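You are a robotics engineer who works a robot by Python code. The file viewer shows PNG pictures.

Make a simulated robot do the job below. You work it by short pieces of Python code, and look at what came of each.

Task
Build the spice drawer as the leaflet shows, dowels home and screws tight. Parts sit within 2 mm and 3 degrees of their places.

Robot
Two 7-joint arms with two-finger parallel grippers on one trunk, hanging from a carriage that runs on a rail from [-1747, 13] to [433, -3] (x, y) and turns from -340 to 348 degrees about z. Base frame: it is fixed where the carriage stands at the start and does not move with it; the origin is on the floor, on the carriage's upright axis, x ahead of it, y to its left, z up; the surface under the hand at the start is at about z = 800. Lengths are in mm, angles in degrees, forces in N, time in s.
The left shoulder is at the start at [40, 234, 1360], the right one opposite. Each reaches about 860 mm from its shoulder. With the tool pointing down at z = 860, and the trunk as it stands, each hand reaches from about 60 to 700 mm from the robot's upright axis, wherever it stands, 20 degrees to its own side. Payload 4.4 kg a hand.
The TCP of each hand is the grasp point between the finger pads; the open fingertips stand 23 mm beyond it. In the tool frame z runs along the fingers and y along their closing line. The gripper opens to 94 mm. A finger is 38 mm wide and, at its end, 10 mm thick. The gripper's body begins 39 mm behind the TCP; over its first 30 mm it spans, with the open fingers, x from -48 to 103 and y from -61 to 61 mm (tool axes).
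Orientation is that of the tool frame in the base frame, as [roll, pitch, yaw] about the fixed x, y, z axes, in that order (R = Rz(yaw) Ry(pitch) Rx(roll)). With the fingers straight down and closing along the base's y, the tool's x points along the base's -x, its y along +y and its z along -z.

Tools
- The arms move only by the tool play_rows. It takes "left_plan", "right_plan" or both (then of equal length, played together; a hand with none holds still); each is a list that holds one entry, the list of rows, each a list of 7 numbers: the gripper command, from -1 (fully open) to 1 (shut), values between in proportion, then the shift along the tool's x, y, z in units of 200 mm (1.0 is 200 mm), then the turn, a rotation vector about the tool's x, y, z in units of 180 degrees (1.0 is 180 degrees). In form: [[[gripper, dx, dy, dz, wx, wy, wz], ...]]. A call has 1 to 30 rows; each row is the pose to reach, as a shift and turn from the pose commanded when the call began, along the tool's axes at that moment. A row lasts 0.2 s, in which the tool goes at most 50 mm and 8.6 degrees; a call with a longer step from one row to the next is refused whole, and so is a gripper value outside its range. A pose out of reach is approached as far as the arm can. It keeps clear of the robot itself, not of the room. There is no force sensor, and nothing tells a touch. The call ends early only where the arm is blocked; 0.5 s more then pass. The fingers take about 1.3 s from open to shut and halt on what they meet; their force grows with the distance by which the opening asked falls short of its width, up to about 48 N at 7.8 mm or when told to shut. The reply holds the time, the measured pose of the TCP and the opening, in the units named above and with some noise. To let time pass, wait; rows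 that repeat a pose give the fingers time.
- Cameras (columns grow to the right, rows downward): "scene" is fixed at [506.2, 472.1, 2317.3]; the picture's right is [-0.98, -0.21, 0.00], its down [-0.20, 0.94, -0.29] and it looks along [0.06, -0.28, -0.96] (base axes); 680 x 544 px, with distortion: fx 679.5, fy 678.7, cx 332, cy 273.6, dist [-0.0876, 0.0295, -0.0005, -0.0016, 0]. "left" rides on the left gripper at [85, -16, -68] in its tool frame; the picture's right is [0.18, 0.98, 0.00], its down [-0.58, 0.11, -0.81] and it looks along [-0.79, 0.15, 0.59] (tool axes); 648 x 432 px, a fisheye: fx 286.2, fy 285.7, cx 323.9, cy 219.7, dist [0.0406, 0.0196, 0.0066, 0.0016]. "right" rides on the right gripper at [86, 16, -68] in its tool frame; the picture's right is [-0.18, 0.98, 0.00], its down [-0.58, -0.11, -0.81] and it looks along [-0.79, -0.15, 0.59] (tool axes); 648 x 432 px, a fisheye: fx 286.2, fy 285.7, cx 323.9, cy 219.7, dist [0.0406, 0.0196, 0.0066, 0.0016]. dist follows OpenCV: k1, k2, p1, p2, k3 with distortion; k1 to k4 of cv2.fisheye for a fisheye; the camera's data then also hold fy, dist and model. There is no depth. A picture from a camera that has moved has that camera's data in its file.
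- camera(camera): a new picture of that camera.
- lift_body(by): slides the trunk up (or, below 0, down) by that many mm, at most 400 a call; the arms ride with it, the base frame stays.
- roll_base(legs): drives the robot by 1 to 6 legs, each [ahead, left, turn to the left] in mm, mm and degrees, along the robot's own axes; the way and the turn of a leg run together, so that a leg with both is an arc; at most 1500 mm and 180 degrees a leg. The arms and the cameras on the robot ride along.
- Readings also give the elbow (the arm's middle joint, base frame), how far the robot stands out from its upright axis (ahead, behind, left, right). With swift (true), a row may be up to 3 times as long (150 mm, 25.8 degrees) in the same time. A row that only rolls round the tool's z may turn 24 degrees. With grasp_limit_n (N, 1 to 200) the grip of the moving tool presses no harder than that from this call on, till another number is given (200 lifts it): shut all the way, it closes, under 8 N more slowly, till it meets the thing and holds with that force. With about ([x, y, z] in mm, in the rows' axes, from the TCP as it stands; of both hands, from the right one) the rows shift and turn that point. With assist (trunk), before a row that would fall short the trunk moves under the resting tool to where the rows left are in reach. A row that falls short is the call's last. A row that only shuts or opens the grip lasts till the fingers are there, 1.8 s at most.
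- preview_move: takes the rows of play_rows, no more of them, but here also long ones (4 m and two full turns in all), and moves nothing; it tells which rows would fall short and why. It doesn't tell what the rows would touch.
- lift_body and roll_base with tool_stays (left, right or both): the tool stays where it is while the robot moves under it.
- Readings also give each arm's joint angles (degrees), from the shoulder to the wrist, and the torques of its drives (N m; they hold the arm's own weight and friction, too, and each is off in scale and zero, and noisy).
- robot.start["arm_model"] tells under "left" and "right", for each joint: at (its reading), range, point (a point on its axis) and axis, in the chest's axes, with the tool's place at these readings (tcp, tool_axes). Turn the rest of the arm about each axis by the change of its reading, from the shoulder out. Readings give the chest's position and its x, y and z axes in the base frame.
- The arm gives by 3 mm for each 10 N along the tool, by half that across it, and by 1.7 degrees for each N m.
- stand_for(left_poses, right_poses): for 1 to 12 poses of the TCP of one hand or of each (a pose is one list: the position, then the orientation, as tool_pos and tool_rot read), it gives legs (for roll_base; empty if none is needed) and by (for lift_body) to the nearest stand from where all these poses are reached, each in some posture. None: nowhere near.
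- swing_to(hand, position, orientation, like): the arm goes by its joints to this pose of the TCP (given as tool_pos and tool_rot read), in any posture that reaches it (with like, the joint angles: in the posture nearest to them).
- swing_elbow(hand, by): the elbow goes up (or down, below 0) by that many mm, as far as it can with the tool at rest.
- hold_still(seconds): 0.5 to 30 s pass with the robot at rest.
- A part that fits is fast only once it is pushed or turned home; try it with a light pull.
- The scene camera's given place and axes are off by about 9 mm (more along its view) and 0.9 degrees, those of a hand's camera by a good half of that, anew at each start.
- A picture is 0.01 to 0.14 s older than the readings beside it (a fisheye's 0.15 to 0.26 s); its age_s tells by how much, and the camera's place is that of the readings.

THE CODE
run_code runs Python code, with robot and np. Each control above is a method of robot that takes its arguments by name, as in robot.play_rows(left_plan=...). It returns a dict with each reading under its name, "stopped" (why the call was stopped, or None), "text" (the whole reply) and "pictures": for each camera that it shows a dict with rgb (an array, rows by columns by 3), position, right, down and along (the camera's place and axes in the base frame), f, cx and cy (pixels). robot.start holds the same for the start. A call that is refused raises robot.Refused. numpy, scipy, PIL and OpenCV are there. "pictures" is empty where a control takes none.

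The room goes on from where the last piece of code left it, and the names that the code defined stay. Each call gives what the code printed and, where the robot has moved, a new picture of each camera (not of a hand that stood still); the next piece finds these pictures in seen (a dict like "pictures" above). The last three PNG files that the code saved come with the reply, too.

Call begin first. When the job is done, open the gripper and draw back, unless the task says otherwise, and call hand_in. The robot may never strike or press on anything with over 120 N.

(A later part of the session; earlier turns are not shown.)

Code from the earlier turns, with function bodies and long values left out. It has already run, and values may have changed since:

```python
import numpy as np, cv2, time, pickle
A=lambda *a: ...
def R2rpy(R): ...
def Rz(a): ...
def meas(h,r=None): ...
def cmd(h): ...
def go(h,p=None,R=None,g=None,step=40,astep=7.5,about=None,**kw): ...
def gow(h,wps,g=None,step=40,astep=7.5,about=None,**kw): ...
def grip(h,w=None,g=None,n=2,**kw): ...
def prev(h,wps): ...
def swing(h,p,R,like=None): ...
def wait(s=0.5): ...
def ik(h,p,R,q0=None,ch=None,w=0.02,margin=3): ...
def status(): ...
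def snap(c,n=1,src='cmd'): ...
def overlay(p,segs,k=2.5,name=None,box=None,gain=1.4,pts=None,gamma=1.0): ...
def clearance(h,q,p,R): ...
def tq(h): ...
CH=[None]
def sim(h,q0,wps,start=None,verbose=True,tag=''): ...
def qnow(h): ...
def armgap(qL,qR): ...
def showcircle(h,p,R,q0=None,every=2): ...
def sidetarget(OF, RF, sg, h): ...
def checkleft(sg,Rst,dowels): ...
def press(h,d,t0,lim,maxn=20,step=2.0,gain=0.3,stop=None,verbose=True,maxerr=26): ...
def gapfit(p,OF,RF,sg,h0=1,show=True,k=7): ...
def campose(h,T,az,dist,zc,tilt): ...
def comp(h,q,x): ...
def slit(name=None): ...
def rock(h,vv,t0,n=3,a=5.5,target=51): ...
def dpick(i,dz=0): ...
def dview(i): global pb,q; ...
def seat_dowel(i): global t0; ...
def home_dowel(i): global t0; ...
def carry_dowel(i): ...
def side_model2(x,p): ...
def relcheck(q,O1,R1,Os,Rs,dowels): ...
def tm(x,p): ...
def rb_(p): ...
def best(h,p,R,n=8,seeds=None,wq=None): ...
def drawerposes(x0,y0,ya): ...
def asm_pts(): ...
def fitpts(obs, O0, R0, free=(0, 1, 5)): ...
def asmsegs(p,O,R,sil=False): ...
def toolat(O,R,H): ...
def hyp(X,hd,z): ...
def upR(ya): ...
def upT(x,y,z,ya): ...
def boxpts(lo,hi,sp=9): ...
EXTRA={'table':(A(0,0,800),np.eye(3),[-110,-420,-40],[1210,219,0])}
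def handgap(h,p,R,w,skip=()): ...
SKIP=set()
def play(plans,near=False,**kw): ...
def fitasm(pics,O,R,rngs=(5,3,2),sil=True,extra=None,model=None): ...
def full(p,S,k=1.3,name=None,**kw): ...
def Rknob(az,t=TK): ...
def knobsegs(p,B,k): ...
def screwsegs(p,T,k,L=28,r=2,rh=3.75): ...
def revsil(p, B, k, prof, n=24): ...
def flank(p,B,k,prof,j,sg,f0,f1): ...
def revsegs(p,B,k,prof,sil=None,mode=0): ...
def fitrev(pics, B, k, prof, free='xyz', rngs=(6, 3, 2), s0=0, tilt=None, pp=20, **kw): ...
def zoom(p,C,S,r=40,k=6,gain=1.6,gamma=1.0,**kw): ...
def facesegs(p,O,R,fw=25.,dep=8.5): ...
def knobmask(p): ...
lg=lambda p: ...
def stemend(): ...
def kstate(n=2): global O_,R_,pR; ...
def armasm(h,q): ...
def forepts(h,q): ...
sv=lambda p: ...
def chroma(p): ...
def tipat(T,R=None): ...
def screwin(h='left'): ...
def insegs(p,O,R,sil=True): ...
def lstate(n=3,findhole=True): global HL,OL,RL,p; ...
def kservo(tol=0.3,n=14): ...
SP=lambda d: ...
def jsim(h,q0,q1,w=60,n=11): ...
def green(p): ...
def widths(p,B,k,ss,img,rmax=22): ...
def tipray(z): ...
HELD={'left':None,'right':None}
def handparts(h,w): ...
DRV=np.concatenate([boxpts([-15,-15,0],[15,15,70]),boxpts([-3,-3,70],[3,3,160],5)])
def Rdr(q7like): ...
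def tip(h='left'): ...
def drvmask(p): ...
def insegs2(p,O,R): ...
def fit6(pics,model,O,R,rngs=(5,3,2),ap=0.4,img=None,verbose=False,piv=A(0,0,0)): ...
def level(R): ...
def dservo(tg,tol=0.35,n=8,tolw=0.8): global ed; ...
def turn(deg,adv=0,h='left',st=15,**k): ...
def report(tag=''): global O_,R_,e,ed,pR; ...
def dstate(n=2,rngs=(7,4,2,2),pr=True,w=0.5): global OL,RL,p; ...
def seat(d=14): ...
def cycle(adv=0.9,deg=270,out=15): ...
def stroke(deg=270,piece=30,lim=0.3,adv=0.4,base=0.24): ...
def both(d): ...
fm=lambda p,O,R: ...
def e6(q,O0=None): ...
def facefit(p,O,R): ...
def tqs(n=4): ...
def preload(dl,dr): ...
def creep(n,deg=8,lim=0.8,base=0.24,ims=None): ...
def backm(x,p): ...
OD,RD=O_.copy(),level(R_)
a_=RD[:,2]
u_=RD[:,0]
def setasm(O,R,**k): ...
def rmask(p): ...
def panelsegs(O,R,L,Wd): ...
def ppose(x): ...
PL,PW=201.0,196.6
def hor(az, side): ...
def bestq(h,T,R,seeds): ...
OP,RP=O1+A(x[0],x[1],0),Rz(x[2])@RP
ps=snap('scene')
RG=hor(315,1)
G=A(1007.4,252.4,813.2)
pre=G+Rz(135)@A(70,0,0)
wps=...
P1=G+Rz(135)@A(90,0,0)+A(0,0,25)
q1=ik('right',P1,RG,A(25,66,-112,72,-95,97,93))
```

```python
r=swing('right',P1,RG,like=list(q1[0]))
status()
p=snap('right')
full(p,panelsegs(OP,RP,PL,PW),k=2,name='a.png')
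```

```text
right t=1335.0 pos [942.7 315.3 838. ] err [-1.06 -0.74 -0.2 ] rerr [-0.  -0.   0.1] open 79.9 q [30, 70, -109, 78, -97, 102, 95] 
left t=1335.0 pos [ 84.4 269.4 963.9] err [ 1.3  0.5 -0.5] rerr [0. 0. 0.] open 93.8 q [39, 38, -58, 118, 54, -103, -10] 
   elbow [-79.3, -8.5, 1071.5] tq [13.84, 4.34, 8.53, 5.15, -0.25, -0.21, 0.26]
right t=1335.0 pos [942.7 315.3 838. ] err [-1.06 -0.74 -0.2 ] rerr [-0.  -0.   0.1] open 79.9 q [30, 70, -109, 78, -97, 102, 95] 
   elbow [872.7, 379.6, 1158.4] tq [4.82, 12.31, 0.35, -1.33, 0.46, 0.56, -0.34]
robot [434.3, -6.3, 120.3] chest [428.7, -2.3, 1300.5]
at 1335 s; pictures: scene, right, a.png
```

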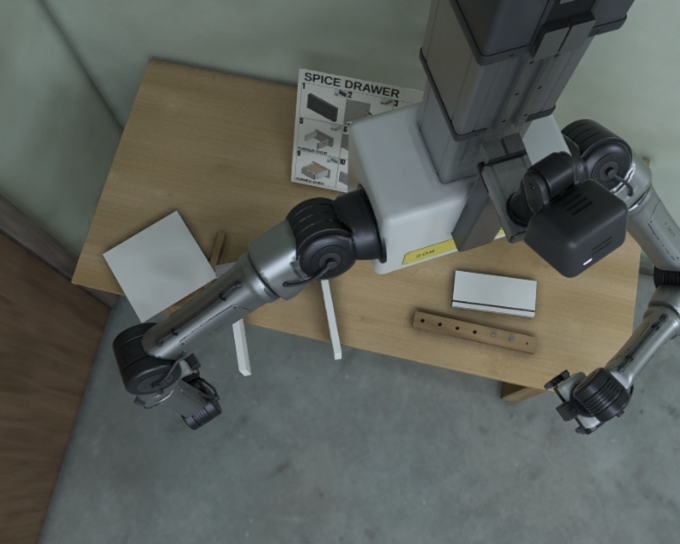

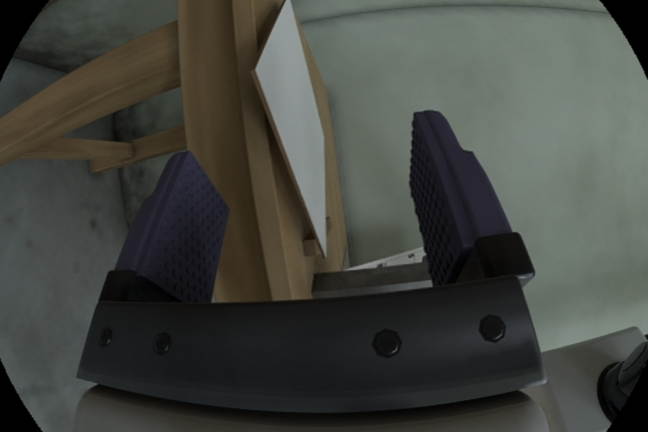

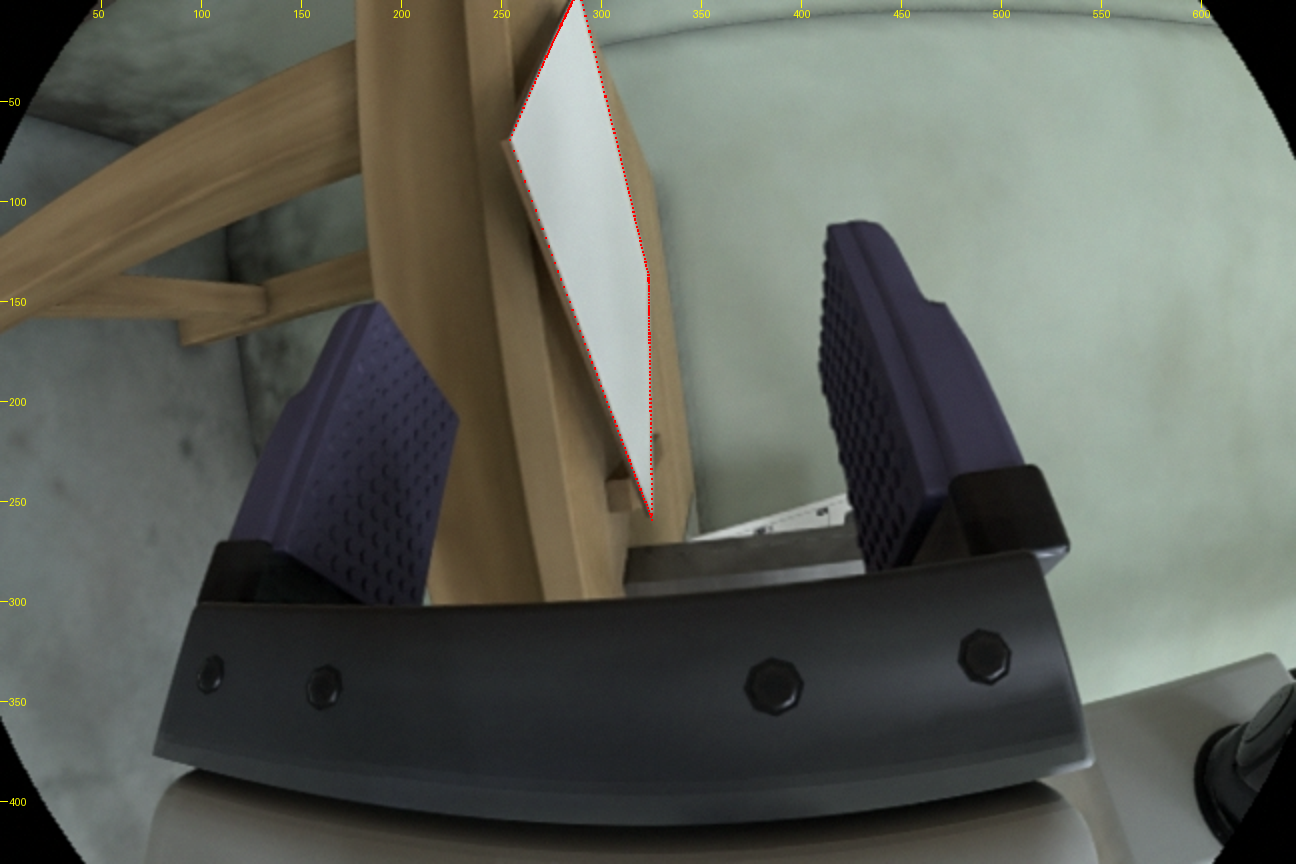

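```python
grip('right',w=26)
r=go('right',G+Rz(135)@A(60,0,0),RG)
status()
p=snap('right')
S=panelsegs(OP,RP,PL,PW)
print(S[0])
tb=[(A(900,219,800),A(1150,219,800))]
im=overlay(p,[s[:2] for s in S]+tb,k=4,box=(200,0,440,300),name='a.png')
```

```text
right t=1336.4 pos [942.9 315.1 838. ] err [-0.86 -0.94 -0.2 ] rerr [0.07 0.07 0.1 ] open 25.6 q [30, 70, -109, 78, -97, 102, 95] 
right t=1337.1 pos [965.1 294.3 812.9] err [ 0.13 -0.53 -0.3 ] rerr [-0. -0.  0.] open 25.6 q [25, 67, -110, 72, -96, 97, 93] 
left t=1337.1 pos [ 84.4 269.1 963.8] err [ 1.3  0.2 -0.6] rerr [0. 0. 0.] open 93.8 q [39, 38, -58, 118, 54, -103, -10] 
   elbow [-79.3, -8.5, 1071.5] tq [13.78, 4.19, 8.7, 5.98, -0.29, -0.15, 0.19]
right t=1337.1 pos [965.1 294.3 812.9] err [ 0.13 -0.53 -0.3 ] rerr [-0. -0.  0.] open 25.6 q [25, 67, -110, 72, -96, 97, 93] 
   elbow [867.9, 374.9, 1138.8] tq [4.35, 13.61, -0.81, -1.72, 0.11, 0.56, -0.18]
robot [434.2, -6.3, 120.3] chest [428.7, -2.4, 1300.6]
(array([1011.47,   -5.85,  814.7 ]), array([1153.14,  136.73,  814.7 ]), 0)
at 1337 s; pictures: scene, right, a.png
```

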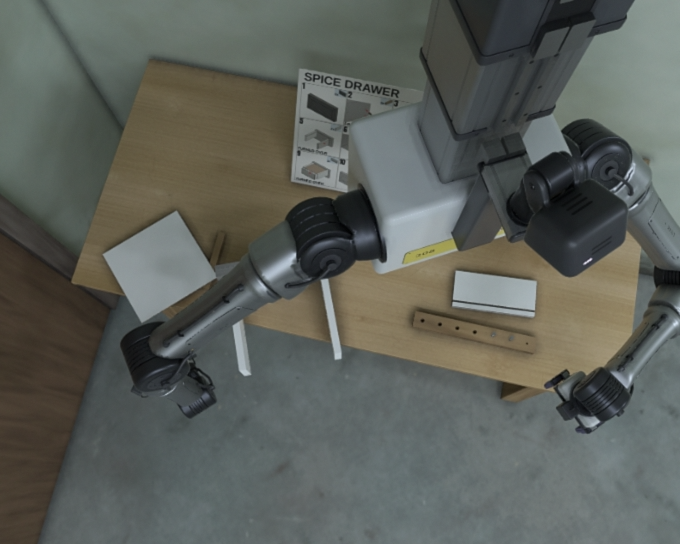

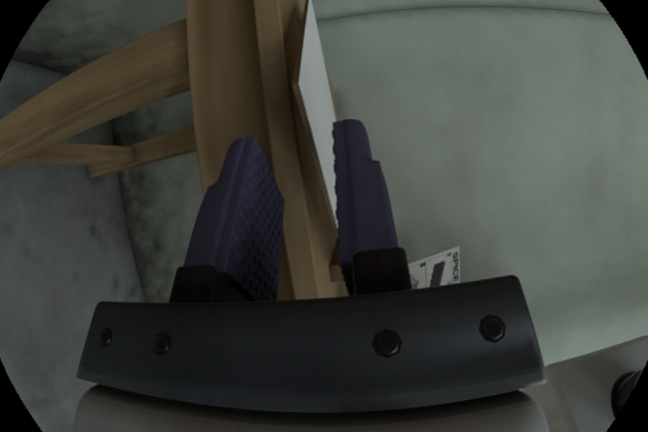

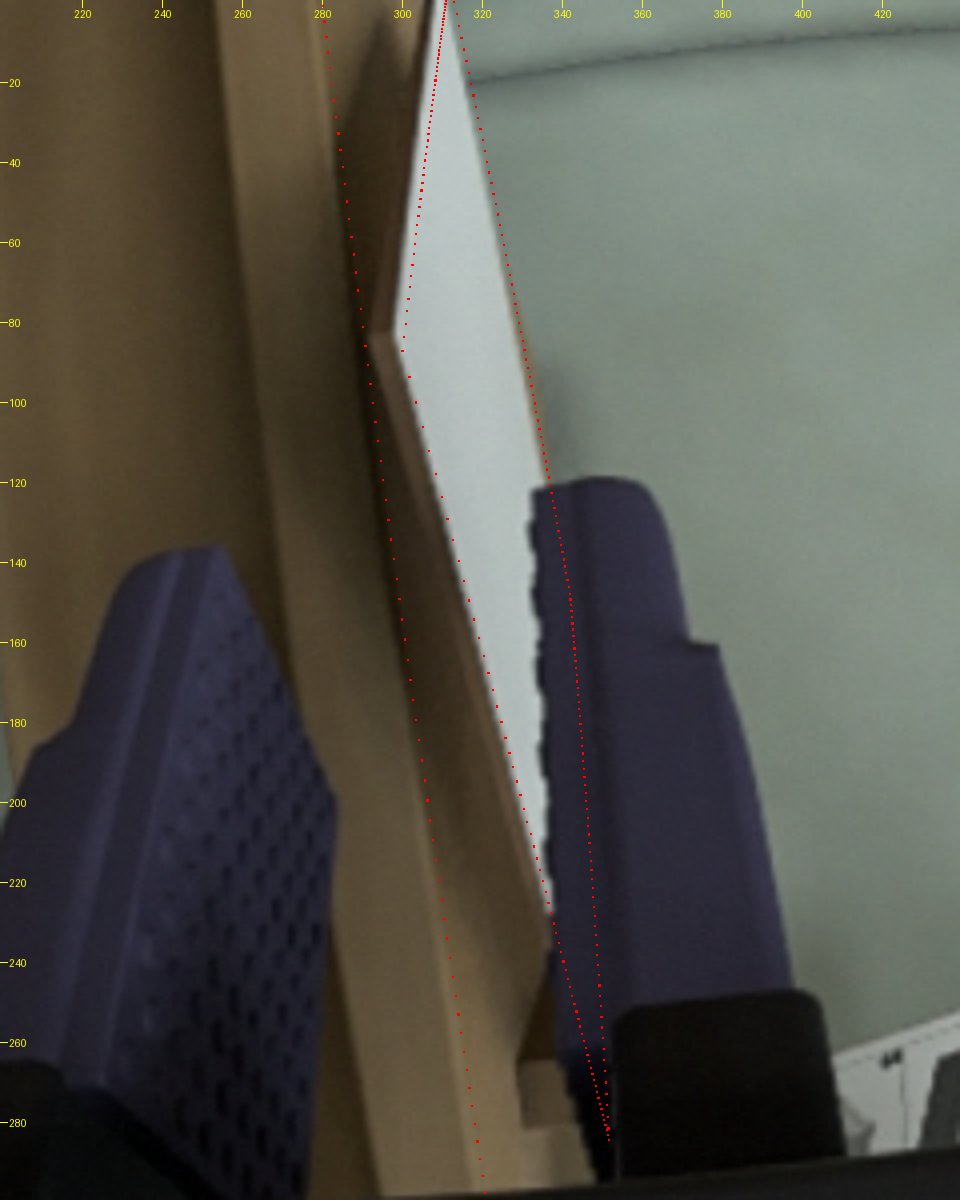

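```python
SKIP.add('panel') if isinstance(SKIP,set) else SKIP.append('panel')
G2=G+Rz(135)@A(2,0,0); G2[2]=812.6
r=go('right',G2+Rz(135)@A(15,0,0),RG,step=15,near=True)
r=go('right',G2,RG,step=5,near=True)
status()
p=snap('right')
im=overlay(p,[s[:2] for s in S]+tb,k=3,box=(180,0,460,320),name='a.png')
```

```text
right t=1338.2 pos [995.9 263.5 812. ] err [ 0.52 -0.92 -0.6 ] rerr [-0.  -0.   0.1] open 25.6 q [21, 68, -111, 72, -97, 92, 93] 
right t=1339.2 pos [1006.4  254.2  813.1] err [0.41 0.39 0.5 ] rerr [-0.  -0.   0.1] open 25.6 q [20, 68, -111, 72, -97, 90, 93] 
left t=1339.2 pos [ 84.4 269.2 963.7] err [ 1.3  0.3 -0.7] rerr [0. 0. 0.] open 93.8 q [39, 38, -58, 118, 54, -103, -10] 
   elbow [-79.3, -8.5, 1071.5] tq [13.67, 4.16, 8.65, 5.4, -0.3, -0.18, 0.24]
right t=1339.2 pos [1006.4  254.2  813.1] err [0.41 0.39 0.5 ] rerr [-0.  -0.   0.1] open 25.6 q [20, 68, -111, 72, -97, 90, 93] 
   elbow [880.8, 359.3, 1139.0] tq [1.36, 14.47, -1.44, -1.75, 0.22, 0.63, -0.24]
robot [434.3, -6.3, 120.3] chest [428.7, -2.4, 1300.5]
at 1339 s; pictures: scene, right, a.png
```

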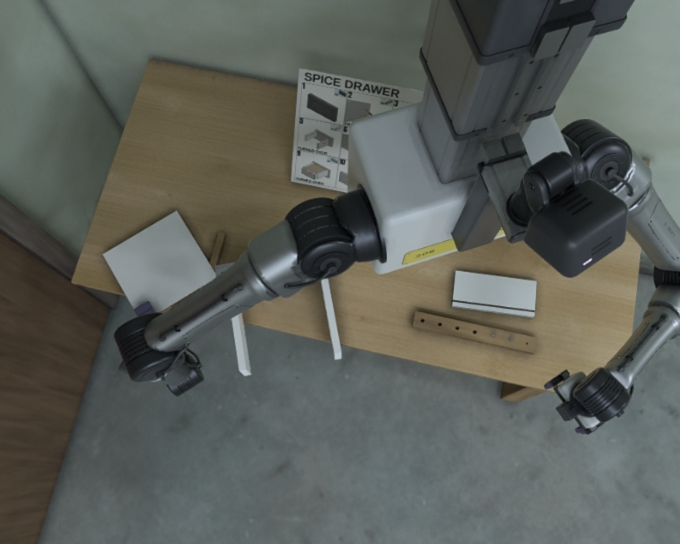

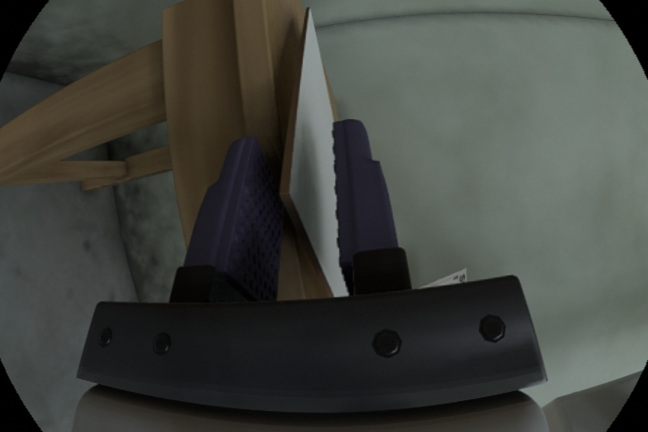

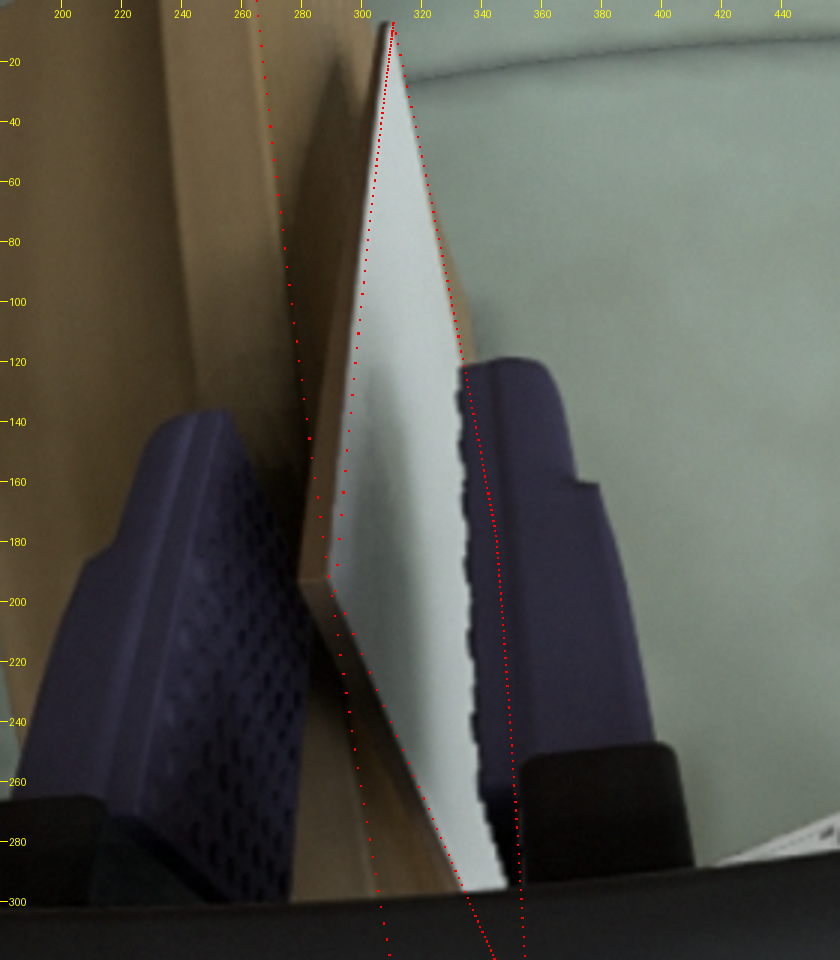

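```python
grip('right',w=10)
grip('right',g=1,n=4)
status()
r=go('right',G2+A(0,0,12),RG,step=4,near=True)
wait(0.5)
p=snap('right')
im=overlay(p,[s[:2] for s in panelsegs(OP+A(0,0,12),RP,PL,PW)],k=3,box=(180,0,460,320),name='a.png')
```

```text
right t=1340.1 pos [1006.4  254.3  813.1] err [0.41 0.49 0.5 ] rerr [0.07 0.07 0.1 ] open 9.6 q [20, 68, -111, 72, -97, 90, 93] 
right t=1341.5 pos [1006.4  254.3  813.4] err [0.41 0.49 0.8 ] rerr [-0.07  0.07  0.  ] open 2.4 q [20, 68, -111, 72, -97, 90, 93] 
left t=1341.5 pos [ 84.5 269.2 963.7] err [ 1.4  0.3 -0.7] rerr [0. 0. 0.] open 93.8 q [39, 38, -58, 118, 54, -103, -10] 
   elbow [-79.3, -8.5, 1071.5] tq [13.8, 4.22, 8.64, 5.38, -0.27, -0.2, 0.24]
right t=1341.5 pos [1006.4  254.3  813.4] err [0.41 0.49 0.8 ] rerr [-0.07  0.07  0.  ] open 2.4 q [20, 68, -111, 72, -97, 90, 93] 
   elbow [880.8, 359.3, 1139.0] tq [2.65, 13.41, -1.28, -2.55, 0.27, 0.55, -0.09]
robot [434.3, -6.3, 120.3] chest [428.8, -2.4, 1300.5]
right t=1342.6 pos [1006.5  253.2  824.9] err [ 0.51 -0.61  0.3 ] rerr [0.28 0.   0.  ] open 2.4 q [20, 70, -111, 75, -98, 91, 94]
at 1343 s; pictures: scene, right, a.png
```

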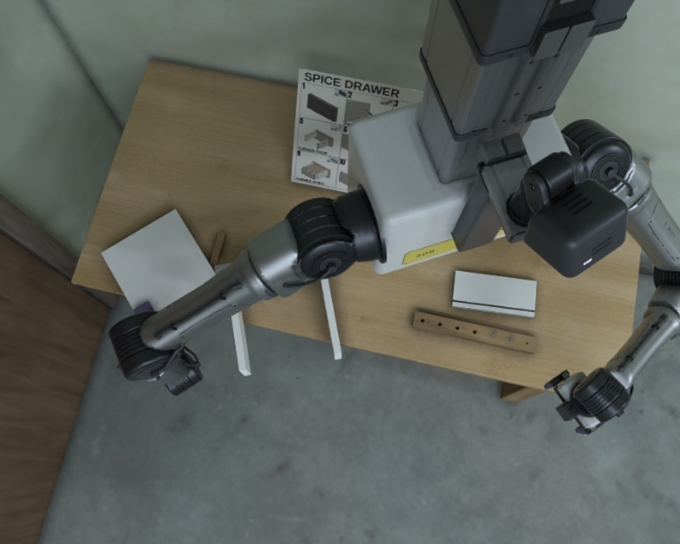

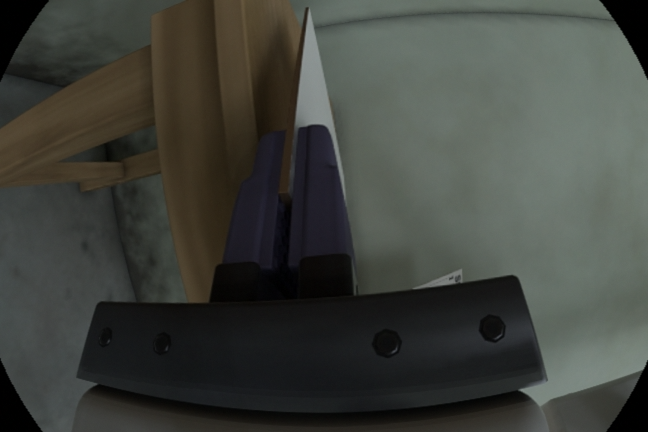

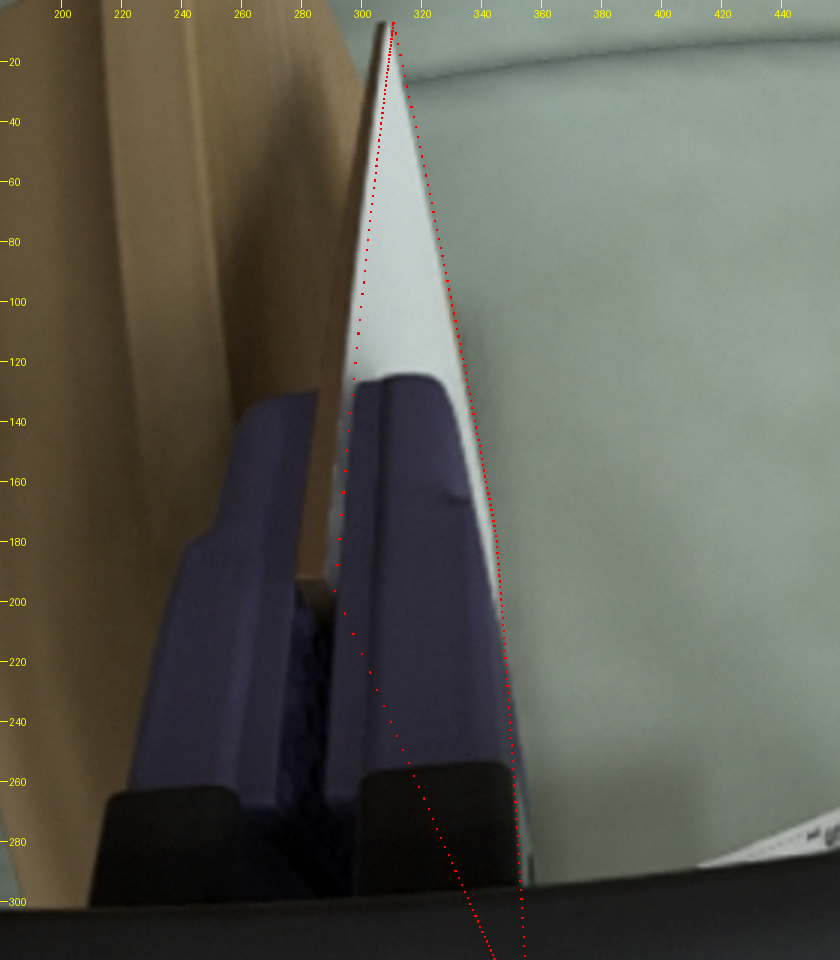

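```python
HP=(RG.T@(OP-A(0,0,0.7)-G2),RG.T@RP)
print(HP[0],np.round(HP[1],3))
PPTS=boxpts([-PL/2,-PW/2,-3],[PL/2,PW/2,0],sp=20)
print(type(HELD),np.shape(DRV),PPTS.shape)
HELD['right']=HP[0]+PPTS@HP[1].T
print(handgap('right',*cmd('right'),3))
print(a_,u_)
Ra=hor(292.9,1)
res=[]
seeds=[A(20,70,-111,75,-98,91,94),A(60,40,-100,60,-90,90,90),A(0,40,-60,60,-100,100,90),A(0,40,-60,60,80,-100,-90)]
for X in (433,300,150):
  for hd in (90,110,130,150,170):
    for z in (1150,1230,1300):
        hyp(X,hd,z); ms=[]
        for w in (400,230):
            T=OD+a_*w-u_*81; T[2]=812.5
            b=None
            for s in seeds:
                q,e=ik('right',T,Ra,s)
                if e<0.5:
                    b=q;break
            ms.append(None if b is None else np.round(b).astype(int).tolist())
        if all(m is not None for m in ms): print(X,hd,z,ms)
CH[0]=None
```

```text
[-79.54   1.4   88.86] [[ 1. -0.  0.]
 [ 0.  0.  1.]
 [-0. -1.  0.]]
<class 'dict'> (180, 3) (220, 3)
[(0.0, 'finger', 'panel'), (8.3, 'held', 'panel'), (10.0, 'held', 'batten'), (12.9, 'held', 'front'), (14.1, 'finger', 'table'), (23.0, 'held', 'table'), (28.5, 'palm', 'table'), (29.2, 'palm', 'panel'), (43.2, 'held', 'sideA'), (47.2, 'cam', 'panel'), (70.0, 'wrist', 'sideA'), (77.2, 'wrist', 'table'), (82.1, 'palm', 'batten'), (100.3, 'wrist', 'panel'), (104.4, 'cam', 'table'), (105.3, 'finger', 'batten'), (111.1, 'palm', 'sideA'), (122.6, 'held', 'knob'), (124.2, 'wrist', 'batten'), (129.2, 'palm', 'front'), (143.0, 'wrist', 'front'), (158.3, 'finger', 'front'), (164.7, 'finger', 'sideA'), (176.8, 'cam', 'batten'), (203.9, 'cam', 'sideA'), (225.2, 'cam', 'front'), (233.9, 'held', 'sideB'), (237.8, 'palm', 'knob'), (239.1, 'wrist', 'knob'), (268.8, 'finger', 'knob'), (273.7, 'held', 'leaflet'), (274.9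, 'wrist', 'sideB'), (316.1, 'palm', 'sideB'), (333.8, 'cam', 'knob'), (369.7, 'finger', 'sideB'), (408.9, 'cam', 'sideB'), (430.9, 'palm', 'leaflet'), (442.3, 'finger', 'leaflet'), (458.5, 'wrist', 'leaflet'), (459.0, 'held', 'rack'), (460.7, 'wrist', 'rack'), (502.8, 'palm', 'rack'), (525.0, 'cam', 'leaflet'), (538.8, 'held', 'back'), (562.6, 'wrist', 'back'), (564.0, 'finger', 'rack'), (593.3, 'cam', 'rack'), (598.9, 'palm', 'back'), (623.6, 'wrist', 'screws'), (632.0, 'held', 'screws'), (636.5, 'held', 'block'), (656.3, 'finger', 'back'), (665.7, 'held', 'green'), (673.5, 'palm', 'screws'), (691.3, 'cam', 'back'), (724.5, 'wrist', 'block'), (736.5, 'finger', 'screws'), (737.4, 'palm', 'block'), (746.8, 'held', 'yellow'), (751.6, 'wrist', 'green'), (761.8, 'cam', 'screws'), (765.1, 'palm', 'green'), (781.0, 'finger', 'block'), (809.4, 'finger', 'green'), (818.8, 'wrist', 'yellow'), (833.7, 'cam', 'block'), (839.1, 'palm', 'yellow'), (861.4, 'cam', 'green'), (886.7, 'finger', 'yellow'), (934.9, 'cam', 'yellow')]
[-0.39  0.92  0.  ] [-0.92 -0.39  0.  ]
433 150 1150 [[33, 87, -98, 85, -51, 111, 103], [23, 92, -109, 108, -54, 84, 106]]
433 150 1230 [[27, 75, -98, 69, -51, 109, 97], [17, 80, -106, 94, -51, 82, 101]]
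433 150 1300 [[20, 62, -93, 50, -53, 111, 90], [10, 69, -101, 79, -49, 84, 97]]
433 170 1150 [[15, 91, -117, 83, -32, 89, 76], [0, 85, -119, 103, -31, 60, 75]]
433 170 1230 [[1, 78, -105, 68, -29, 91, 73], [-10, 75, -105, 89, -29, 64, 76]]
433 170 1300 [[-9, 64, -90, 48, -33, 99, 73], [-16, 64, -94, 73, -31, 71, 77]]
300 130 1230 [[59, 59, -141, 54, -52, 112, 82], [27, 78, -103, 83, -69, 102, 99]]
300 150 1150 [[24, 90, -107, 76, -55, 104, 83], [14, 91, -119, 95, -53, 76, 84]]
300 150 1230 [[14, 76, -102, 59, -52, 103, 78], [3, 79, -110, 81, -48, 76, 82]]
300 150 1300 [[5, 60, -91, 33, -57, 110, 70], [-5, 67, -100, 64, -48, 81, 79]]
300 170 1150 [[-12, 81, -114, 68, -23, 84, 53], [-29, 75, -107, 85, -22, 58, 54]]
300 170 1230 [[-24, 68, -95, 49, -27, 92, 57], [-33, 65, -94, 70, -27, 66, 60]]
150 130 1230 [[36, 57, -136, 23, -55, 112, 54], [15, 77, -106, 61, -70, 95, 75]]
150 150 1150 [[0, 81, -110, 51, -47, 96, 55], [-14, 80, -115, 70, -39, 69, 57]]
150 170 1150 [[-51, 56, -75, 24, -34, 98, 38], [-58, 55, -80, 49, -28, 71, 43]]
at 1343 s; pictures: none, as the robot has not moved
```

```python
for k in ['panel']:
    if k in EXTRA: EXTRA_panel=EXTRA.pop(k)
if 'panel' in SKIP: SKIP.remove('panel')
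r=gow('right',[(G2+A(12,12,22),RG),(G2+A(12,25,150),RG)],step=20,near=True)
print(handgap('right',*cmd('right'),3)[:3])
print(qnow('right'))
wps=[(A(900,330,1000),hor(280,1)),(A(760,400,1000),hor(240,1)),(A(640,400,1000),hor(200,1)),(A(600,380,1000),hor(165,1))]
sim('right',qnow('right'),wps)
```

```text
right t=1345.0 pos [1017.1  279.2  963.6] err [-0.89  0.39  1.  ] rerr [ 0.07 -0.07  0.1 ] open 2.4 q [28, 92, -106, 98, -105, 103, 93] 
[(47.1, 'held', 'front'), (90.9, 'held', 'sideA'), (97.7, 'wrist', 'sideA')]
[  27.7   92.4 -106.2   98.  -104.7  102.6   92.6]
 right [ 900.  330. 1000.] q [6, 93, -69, 94, -66, 114, 102] elb [ 929.  350. 1291.] clr 156 body/table e 0 mg 1
 right [ 760.  400. 1000.] q [-6, 87, -45, 89, -26, 107, 126] elb [ 924.  353. 1255.] clr 216 body/table e 1 mg 1
 right [ 640.  400. 1000.] q [-11, 91, -50, 108, 10, 68, 116] elb [ 926.  354. 1281.] clr 222 cam/table e 0 mg 17
 right [ 600.  380. 1000.] q [-16, 91, -58, 125, 56, 57, 74] elb [ 929.  349. 1277.] clr 171 wrist/table e 0 mg 19
at 1345 s; pictures: scene, right
```

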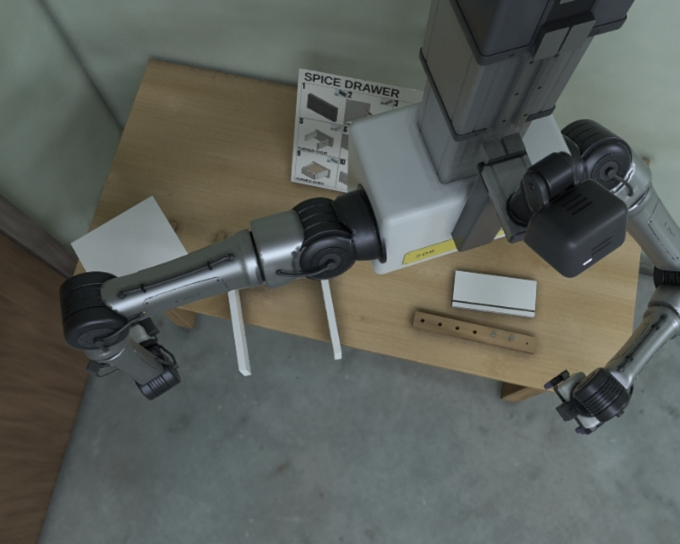

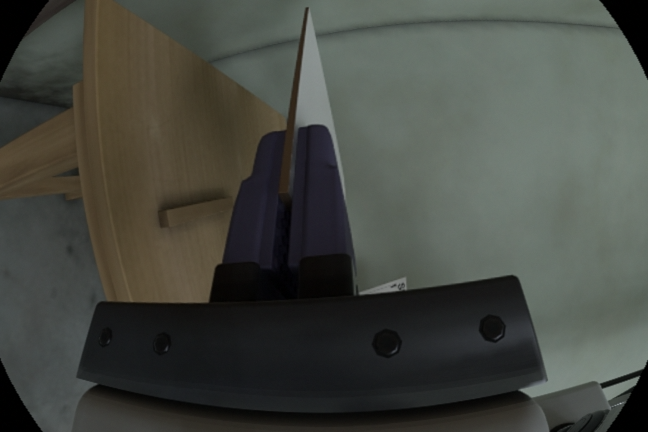

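```python
SK=20
def handover(C,azr,ins=9):
    Rr=hor(azr,1); pr=C-Rr@HP[0]
    pl=C+Rr[:,2]*(PW/2-ins); pl[2]=C[2]-1.5
    return pr,Rr,pl,hor(azr+180+SK,-1)
ax0=A(434,-6,0)
for d,lat,z,azr in [(430,0,1000,190),(480,0,1000,190),(480,0,960,190),(480,0,1000,200),(520,-30,1000,195),(520,40,1000,195)]:
    C=ax0+Rz(120)@A(d,lat,0)+A(0,0,z)
    pr,Rr,pl,Rl=handover(C,azr)
    qr,er=ik('right',pr,Rr,A(0,70,-60,110,20,60,100))
    ql,el=ik('left',pl,Rl,A(13,33,-28,90,133,-86,-29))
    print(d,lat,z,azr,np.round(pr),np.round(qr),round(er,1),np.round(pl),np.round(ql),round(el,1),armgap(ql,qr))
for X,hd,z in [(433,40,1300),(433,40,1250),(433,50,1250),(433,60,1250),(433,60,1200),(433,70,1200),(350,50,1250)]:
    hyp(X,hd,z); print(X,hd,z)
    q=A(13,33,-28,56,133,-86,-29)
    for w in (410,300,180):
        T=OD+a_*w; T[2]=812.5
        q,e=ik('left',T,hor(313,-1),q)
        print('   ',w,np.round(q),round(e,1),clearance('left',q,T,hor(313,-1)))
CH[0]=None
```

```text
430 0 1000 190 [320. 303. 999.] [ 17.  51. -67. 126.  22.   6. 102.] 0.0 [131. 351. 998.] [ 19.  30. -35.  96. 122. -57.   6.] 0.0 (220, 'cam', 'body')
480 0 1000 190 [295. 347. 999.] [ 27.  49. -71. 120.  23.   8. 108.] 0.0 [106. 394. 998.] [ 26.  26. -35.  86. 123. -61.   4.] 0.0 (220, 'cam', 'body')
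480 0 960 190 [295. 347. 959.] [ 25.  47. -73. 114.  20.  13. 108.] 0.0 [106. 394. 958.] [ 25.  24. -36.  80. 124. -64.  -2.] 0.0 (220, 'cam', 'body')
480 0 1000 200 [305. 365. 999.] [ 42.  52. -85. 114.  11.  21. 125.] 0.0 [110. 379. 998.] [ 20.  29. -34.  95. 120. -48.   7.] 0.0 (220, 'cam', 'body')
520 -30 1000 195 [306. 405. 999.] [ 41.  53. -81. 111.  14.  21. 125.] 0.0 [114. 436. 998.] [ 29.  22. -36.  82. 121. -56.   5.] 0.0 (220, 'cam', 'body')
520 40 1000 195 [246. 370. 999.] [ 41.  44. -82. 111.  21.  13. 117.] 0.0 [ 53. 401. 998.] [ 27.  28. -33.  81. 126. -62.   2.] 0.0 (220, 'cam', 'body')
433 40 1300
    410 [ 14.  33. -28.  54. 134. -88. -30.] 0.0 (np.float64(195.81247774781843), 'elbow', 'table')
    300 [  6.  30. -30.  71. 130. -73. -26.] 0.0 (np.float64(138.71411375291993), 'cam', 'table')
    180 [  3.  23. -35.  80. 123. -60. -23.] 0.0 (np.float64(33.046045589501404), 'cam', 'table')
433 40 1250
    410 [ 10.  38. -25.  68. 136. -82. -22.] 0.0 (np.float64(176.24619326495582), 'elbow', 'table')
    300 [  4.  34. -29.  83. 131. -68. -19.] 0.0 (np.float64(132.71931285464075), 'elbow', 'table')
    180 [  2.  27. -35.  91. 122. -55. -15.] 0.0 (np.float64(33.046045589501404), 'cam', 'table')
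433 50 1250
    410 [ 22.  29. -33.  59. 130. -87. -21.] 0.0 (np.float64(154.39459630610938), 'elbow', 'table')
    300 [ 14.  26. -36.  76. 125. -73. -16.] 0.0 (np.float64(104.16475698472362), 'elbow', 'table')
    180 [ 10.  20. -41.  85. 118. -61. -12.] 0.0 (np.float64(33.046045589501404), 'cam', 'table')
433 60 1250
    410 [ 33.  18. -39.  46. 125. -93. -22.] 0.0 (np.float64(146.13689601708276), 'elbow', 'table')
    300 [ 22.  17. -41.  67. 121. -79. -15.] 0.0 (np.float64(85.08131810296962), 'elbow', 'table')
    180 [ 15.  13. -46.  77. 114. -67. -11.] 0.0 (np.float64(33.046045589501404), 'cam', 'table')
433 60 1200
    410 [ 31.  23. -38.  60. 126. -89. -13.] 0.0 (np.float64(117.93739105068781), 'elbow', 'table')
    300 [ 22.  21. -41.  77. 122. -75.  -7.] 0.0 (np.float64(63.25235795179978), 'elbow', 'table')
    180 [ 16.  16. -47.  88. 113. -63.  -2.] 0.0 (np.float64(10.706021793756506), 'elbow', 'table')
433 70 1200
    410 [ 39.  10. -43.  45. 122. -95. -16.] 0.0 (np.float64(113.68265128651294), 'elbow', 'table')
    300 [ 28.  11. -46.  67. 119. -81.  -8.] 0.0 (np.float64(45.51226009495285), 'elbow', 'table')
    180 [ 21.   7. -51.  80. 111. -69.  -3.] 0.0 (np.float64(-10.598057419250466), 'elbow', 'table')
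350 50 1250
    410 [ 31.  20. -36.  46. 127. -87. -22.] 0.0 (np.float64(163.25609761569112), 'elbow', 'table')
    300 [ 23.  17. -38.  64. 123. -73. -16.] 0.0 (np.float64(108.22084191060483), 'elbow', 'table')
    180 [ 18.  11. -44.  72. 116. -61. -13.] 0.0 (np.float64(33.046045589501404), 'cam', 'table')
at 1345 s; pictures: none, as the robot has not moved
```

```python
C=ax0+Rz(120)@A(480,0,0)+A(0,0,1000)
pr,Rr,pl,Rl=handover(C,200)
plw=pl-Rl[:,2]*130
ql,el=ik('left',plw,Rl,A(20,29,-34,95,120,-48,7)); print(plw,ql,el)
jsim('left',qnow('left'),ql,w=94,n=6)
wps=[(A(930,310,990),hor(290,1)),(A(800,360,1000),hor(258,1)),(A(640,380,1000),hor(228,1)),(A(480,380,1000),hor(205,1)),(pr,Rr)]
sim('right',qnow('right'),wps); prev('right',wps)['text']
```

```text
[ 10.5  295.59 998.5 ] [ 11.85  39.95 -22.69  95.03 130.78 -59.77   0.87] 0.0034114322152279256
[ 83. 269. 964.] wr [  82.  268. 1126.] elb [ -80.  -10. 1069.] 187 elbow table (140.2, 'finger', 'rack')
[101. 267. 953.] wr [  45.  270. 1105.] elb [ -72.  -31. 1054.] 172 elbow table (128.5, 'finger', 'table')
[110. 270. 957.] wr [   6.  264. 1081.] elb [ -64.  -53. 1042.] 159 body table (117.1, 'finger', 'table')
[100. 280. 971.] wr [ -35.  249. 1055.] elb [ -56.  -77. 1031.] 149 body table (123.6, 'finger', 'table')
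[ 68. 291. 987.] wr [ -75.  225. 1027.] elb [ -47. -101. 1023.] 137 elbow drivers (130.3, 'palm', 'table')
[ 11. 296. 999.] wr [-114.  191.  999.] elb [ -38. -126. 1018.] 126 elbow drivers (137.5, 'palm', 'table')
 right [930. 310. 990.] q [34, 93, -100, 97, -78, 113, 99] elb [ 934.  342. 1288.] clr 147 body/table e 0 mg 2
 right [ 800.  360. 1000.] q [29, 89, -84, 94, -41, 111, 118] elb [ 923.  357. 1270.] clr 196 body/table e 0 mg 1
 right [ 640.  380. 1000.] q [30, 85, -82, 104, -15, 83, 132] elb [ 913.  368. 1249.] clr 228 body/table e 0 mg 11
 right [ 480.  380. 1000.] q [30, 75, -78, 117, 1, 45, 130] elb [ 883.  387. 1194.] clr 215 body/table e 0 mg 27
 right [305. 365. 999.] q [37, 52, -79, 114, 1, 20, 135] elb [ 768.  427. 1100.] clr 199 body/table e 0 mg 27
every row is in reach
at 1345 s; pictures: scene
```

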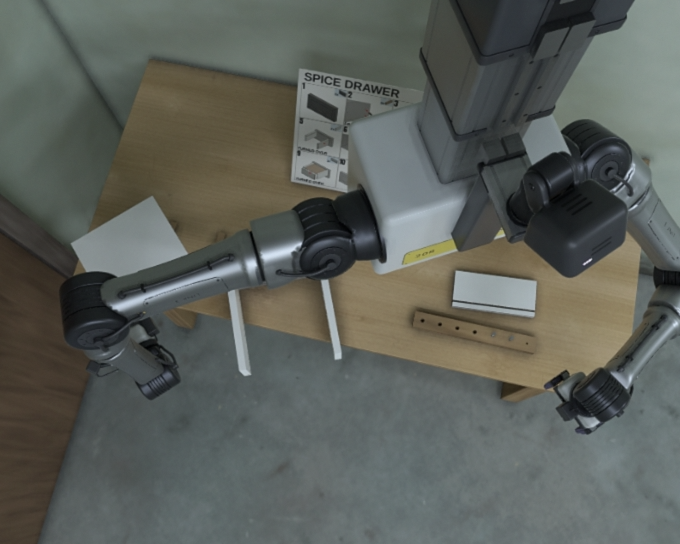

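```python
r=swing('left',plw,Rl,like=list(ql))
wps=[(A(930,265,990),hor(290,1)),(A(800,300,1000),hor(258,1)),(A(640,340,1000),hor(228,1)),(A(480,375,1000),hor(205,1)),(pr,Rr)]
sim('right',qnow('right'),wps)
r=gow('right',wps,step=30,astep=5)
status()
```

```text
left t=1347.6 pos [ 10.5 296.2 996.6] err [ 0.    0.61 -1.9 ] rerr [-0.09 -0.21 -0.1 ] open 93.8 q [13, 42, -25, 95, 133, -58, -1] 
 right [930. 265. 990.] q [32, 95, -103, 103, -78, 107, 102] elb [ 939.  333. 1299.] clr 138 body/table e 0 mg 8
 right [ 800.  300. 1000.] q [36, 93, -99, 103, -43, 103, 117] elb [ 934.  342. 1289.] clr 162 body/table e 0 mg 7
 right [ 640.  340. 1000.] q [39, 87, -96, 110, -15, 77, 128] elb [ 919.  362. 1261.] clr 189 body/table e 0 mg 19
 right [ 480.  375. 1000.] q [39, 76, -90, 117, 6, 45, 125] elb [ 878.  397. 1205.] clr 204 body/table e 0 mg 27
 right [305. 365. 999.] q [42, 52, -85, 114, 11, 21, 125] elb [ 763.  438. 1112.] clr 199 body/table e 0 mg 26
right t=1354.0 pos [304.8 364.5 996.9] err [ 0.09 -0.84 -1.7 ] rerr [-0.35  0.09  0.1 ] open 2.4 q [43, 52, -86, 114, 14, 21, 124] 
left t=1354.0 pos [  9.8 296.5 997.5] err [-0.7   0.91 -1.  ] rerr [-0.09 -0.21 -0.2 ] open 93.8 q [13, 42, -25, 95, 133, -58, 0] 
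   elbow [-47.9, -124.4, 1023.2] tq [11.45, 9.62, 8.19, 6.11, 0.61, -0.28, 0.25]
right t=1354.0 pos [304.8 364.5 996.9] err [ 0.09 -0.84 -1.7 ] rerr [-0.35  0.09  0.1 ] open 2.4 q [43, 52, -86, 114, 14, 21, 124] 
   elbow [762.2, 441.9, 1114.3] tq [11.17, 1.81, 6.12, 6.0, 0.54, 0.57, -0.36]
robot [434.2, -6.3, 120.3] chest [428.2, -4.1, 1297.9]
at 1354 s; pictures: scene, right, left
```

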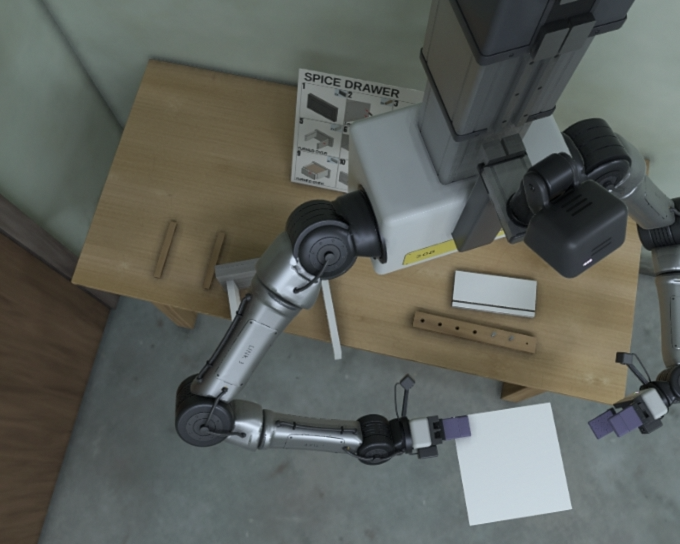

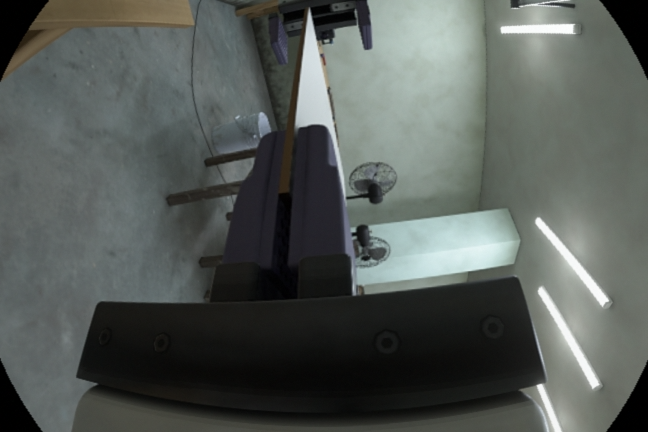

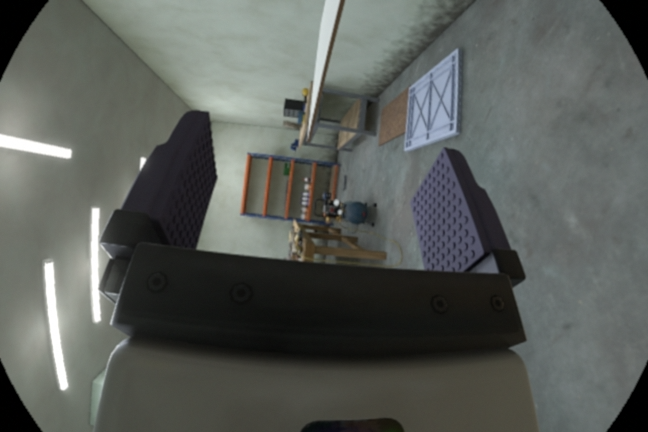

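```python
for sk in (0,8,14):
  for X,hd,z in [(433,40,1300),(433,40,1250),(433,30,1250),(433,50,1220)]:
    hyp(X,hd,z); out=[]
    q=A(13,33,-28,56,133,-86,-29)
    for w in (410,300,180):
        T=OD+a_*w; T[2]=812.5
        q,e=ik('left',T,hor(293+sk,-1),q)
        out.append((np.round(q).astype(int).tolist(),round(e,1),int(clearance('left',q,T,hor(293+sk,-1))[0])))
    print(sk,X,hd,z,out)
CH[0]=None
print([ (j['range']) for j in robot.start['arm_model']['left']['joints']] if 'joints' in robot.start['arm_model']['left'] else robot.start['arm_model']['left'])
```

```text
0 433 40 1300 [([27, 29, -37, 37, 126, -108, -36], np.float64(0.0), 224), ([17, 28, -37, 60, 125, -92, -27], np.float64(0.0), 175), ([12, 21, -40, 71, 120, -79, -22], np.float64(0.0), 71)]
0 433 40 1250 [([22, 35, -34, 56, 130, -103, -25], np.float64(0.0), 202), ([15, 32, -35, 73, 128, -88, -19], np.float64(0.0), 157), ([11, 25, -40, 82, 121, -75, -14], np.float64(0.0), 71)]
0 433 30 1250 [([8, 45, -26, 64, 137, -97, -28], np.float64(0.0), 229), ([4, 40, -28, 80, 133, -82, -22], np.float64(0.0), 179), ([3, 33, -34, 89, 126, -69, -17], np.float64(0.0), 71)]
0 433 50 1220 [([32, 27, -39, 52, 126, -106, -20], np.float64(0.0), 173), ([24, 25, -40, 71, 124, -92, -13], np.float64(0.0), 122), ([18, 19, -45, 81, 118, -79, -8], np.float64(0.0), 69)]
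8 433 40 1300 [([22, 31, -33, 45, 129, -100, -33], np.float64(0.0), 213), ([13, 29, -34, 65, 127, -85, -26], np.float64(0.0), 163), ([8, 22, -38, 75, 122, -72, -22], np.float64(0.0), 55)]
8 433 40 1250 [([17, 37, -31, 61, 133, -95, -24], np.float64(0.0), 192), ([11, 33, -33, 77, 129, -80, -18], np.float64(0.0), 149), ([8, 26, -38, 86, 122, -67, -14], np.float64(0.0), 55)]
8 433 30 1250 [([3, 45, -22, 68, 140, -90, -27], np.float64(0.0), 222), ([-1, 41, -25, 84, 135, -75, -23], np.float64(0.0), 163), ([-1, 33, -31, 92, 127, -62, -18], np.float64(0.0), 55)]
8 433 50 1220 [([28, 29, -36, 58, 129, -98, -18], np.float64(0.0), 161), ([20, 27, -38, 75, 125, -84, -12], np.float64(0.0), 112), ([15, 20, -43, 85, 118, -71, -7], np.float64(0.0), 55)]
14 433 40 1300 [([18, 32, -30, 50, 132, -94, -31], np.float64(0.0), 205), ([10, 29, -32, 68, 129, -79, -26], np.float64(0.0), 151), ([6, 23, -36, 78, 122, -66, -22], np.float64(0.0), 44)]
14 433 40 1250 [([14, 38, -28, 65, 134, -89, -23], np.float64(0.0), 185), ([8, 34, -31, 80, 130, -74, -18], np.float64(0.0), 141), ([5, 27, -37, 89, 122, -61, -14], np.float64(0.0), 44)]
14 433 30 1250 [([-1, 45, -19, 72, 141, -84, -27], np.float64(0.0), 214), ([-5, 40, -22, 86, 136, -69, -23], np.float64(0.0), 151), ([-4, 33, -30, 95, 127, -56, -19], np.float64(0.0), 44)]
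14 433 50 1220 [([25, 31, -34, 62, 130, -91, -17], np.float64(0.0), 152), ([17, 28, -37, 79, 125, -77, -12], np.float64(0.0), 103), ([12, 21, -42, 88, 117, -65, -7], np.float64(0.0), 44)]
{'at': [35.86, 50.58, -26.32, 108.83, 63.62, -113.62, 34.28], 'range': [[-66.0, 170.0], [-23.0, 147.0], [-147.0, 147.0], [2.0, 144.0], [-164.0, 164.0], [-115.0, 115.0], [-172.0, 172.0]], 'point': [[40.0, 161.4, 0.0], [40.0, 234.4, 0.0], [81.8, 321.1, -57.8], [208.3, 514.8, -185.0], [307.6, 481.1, -156.0], [475.2, 366.9, -67.4], [475.2, 366.9, -122.4]], 'axis': [[0.0, -1.0, 0.0], [0.8105, 0.0, 0.5857], [-0.372, -0.7725, 0.5147], [0.0462, -0.5692, -0.8209], [-0.7574, 0.5158, -0.4003], [-0.563, -0.8265, 0.0001], [0.0003, 0.0, 1.0]], 'slides': [False, False, False, False, False, False, False], 'tcp': [475.1, 367.0, -229.4], 'tool_axes': [[-1.0, -0.0003, 0.0003], [-0.0003, 1.0, 0.0], [-0.0003, 0.0, -1.0]]}
at 1354 s; pictures: none, as the robot has not moved
```

```python
SK=8
pr,Rr,pl,Rl=handover(C,200,ins=12)
def panelR():
    p,R=meas('right'); return p+R@HP[0],R@HP[1]
r=go('left',pl-Rl[:,2]*75,Rl,g=None,near=True)
grip('left',w=40)
Op,Rp=panelR(); print(Op,R2rpy(Rp))
p=snap('left',src='meas'); ps=snap('scene')
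full(p,panelsegs(Op,Rp,PL,PW),k=2,name='a.png')
overlay(ps,panelsegs(Op,Rp,PL,PW),k=4,box=(420,370,660,540),name='b.png')
```

```text
left t=1354.9 pos [ 47.7 345.9 999. ] err [1.02 0.93 0.5 ] rerr [ 0.09 -0.18  0.1 ] open 93.8 q [24, 34, -33, 86, 130, -68, 1] 
left t=1356.6 pos [ 47.5 345.9 998.9] err [0.82 0.93 0.4 ] rerr [0.13 0.18 0.  ] open 39.9 q [24, 34, -33, 86, 130, -68, 1] 
[194.31 409.76 997.25] [  0.2   -0.1  -69.72]
Traceback (most recent call last):
  File "code242", line 8, in <module>
    p=snap('left',src='meas'); ps=snap('scene')
KeyError: 'meas'
at 1357 s; pictures: scene, left
```

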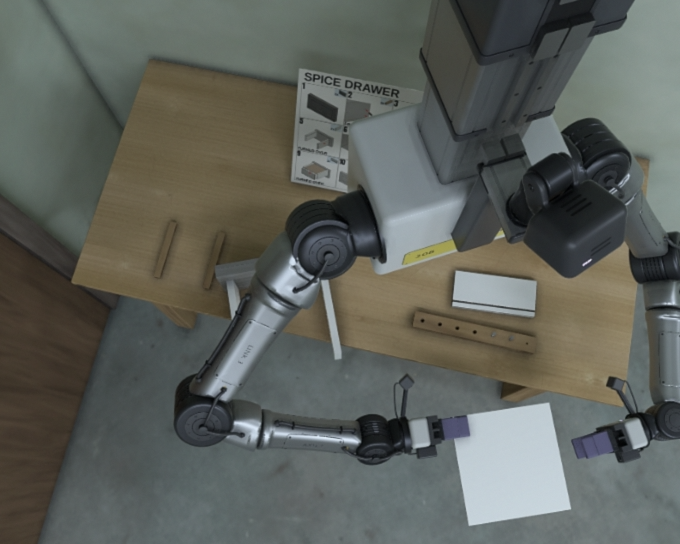

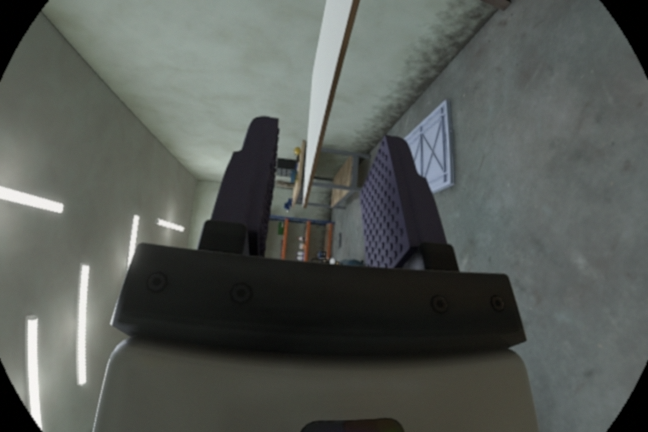

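```python
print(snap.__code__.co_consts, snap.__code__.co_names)
p=snap('left'); ps=snap('scene')
overlay(p,panelsegs(Op,Rp,PL,PW),k=4,box=(240,0,420,260),name='a.png')
overlay(ps,panelsegs(Op,Rp,PL,PW),k=4,box=(420,370,660,540),name='b.png')
```

```text
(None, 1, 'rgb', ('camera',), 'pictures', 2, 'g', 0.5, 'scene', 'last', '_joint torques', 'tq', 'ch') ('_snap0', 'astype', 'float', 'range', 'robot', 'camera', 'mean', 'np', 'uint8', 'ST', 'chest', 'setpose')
at 1357 s; pictures: a.png, b.png
```

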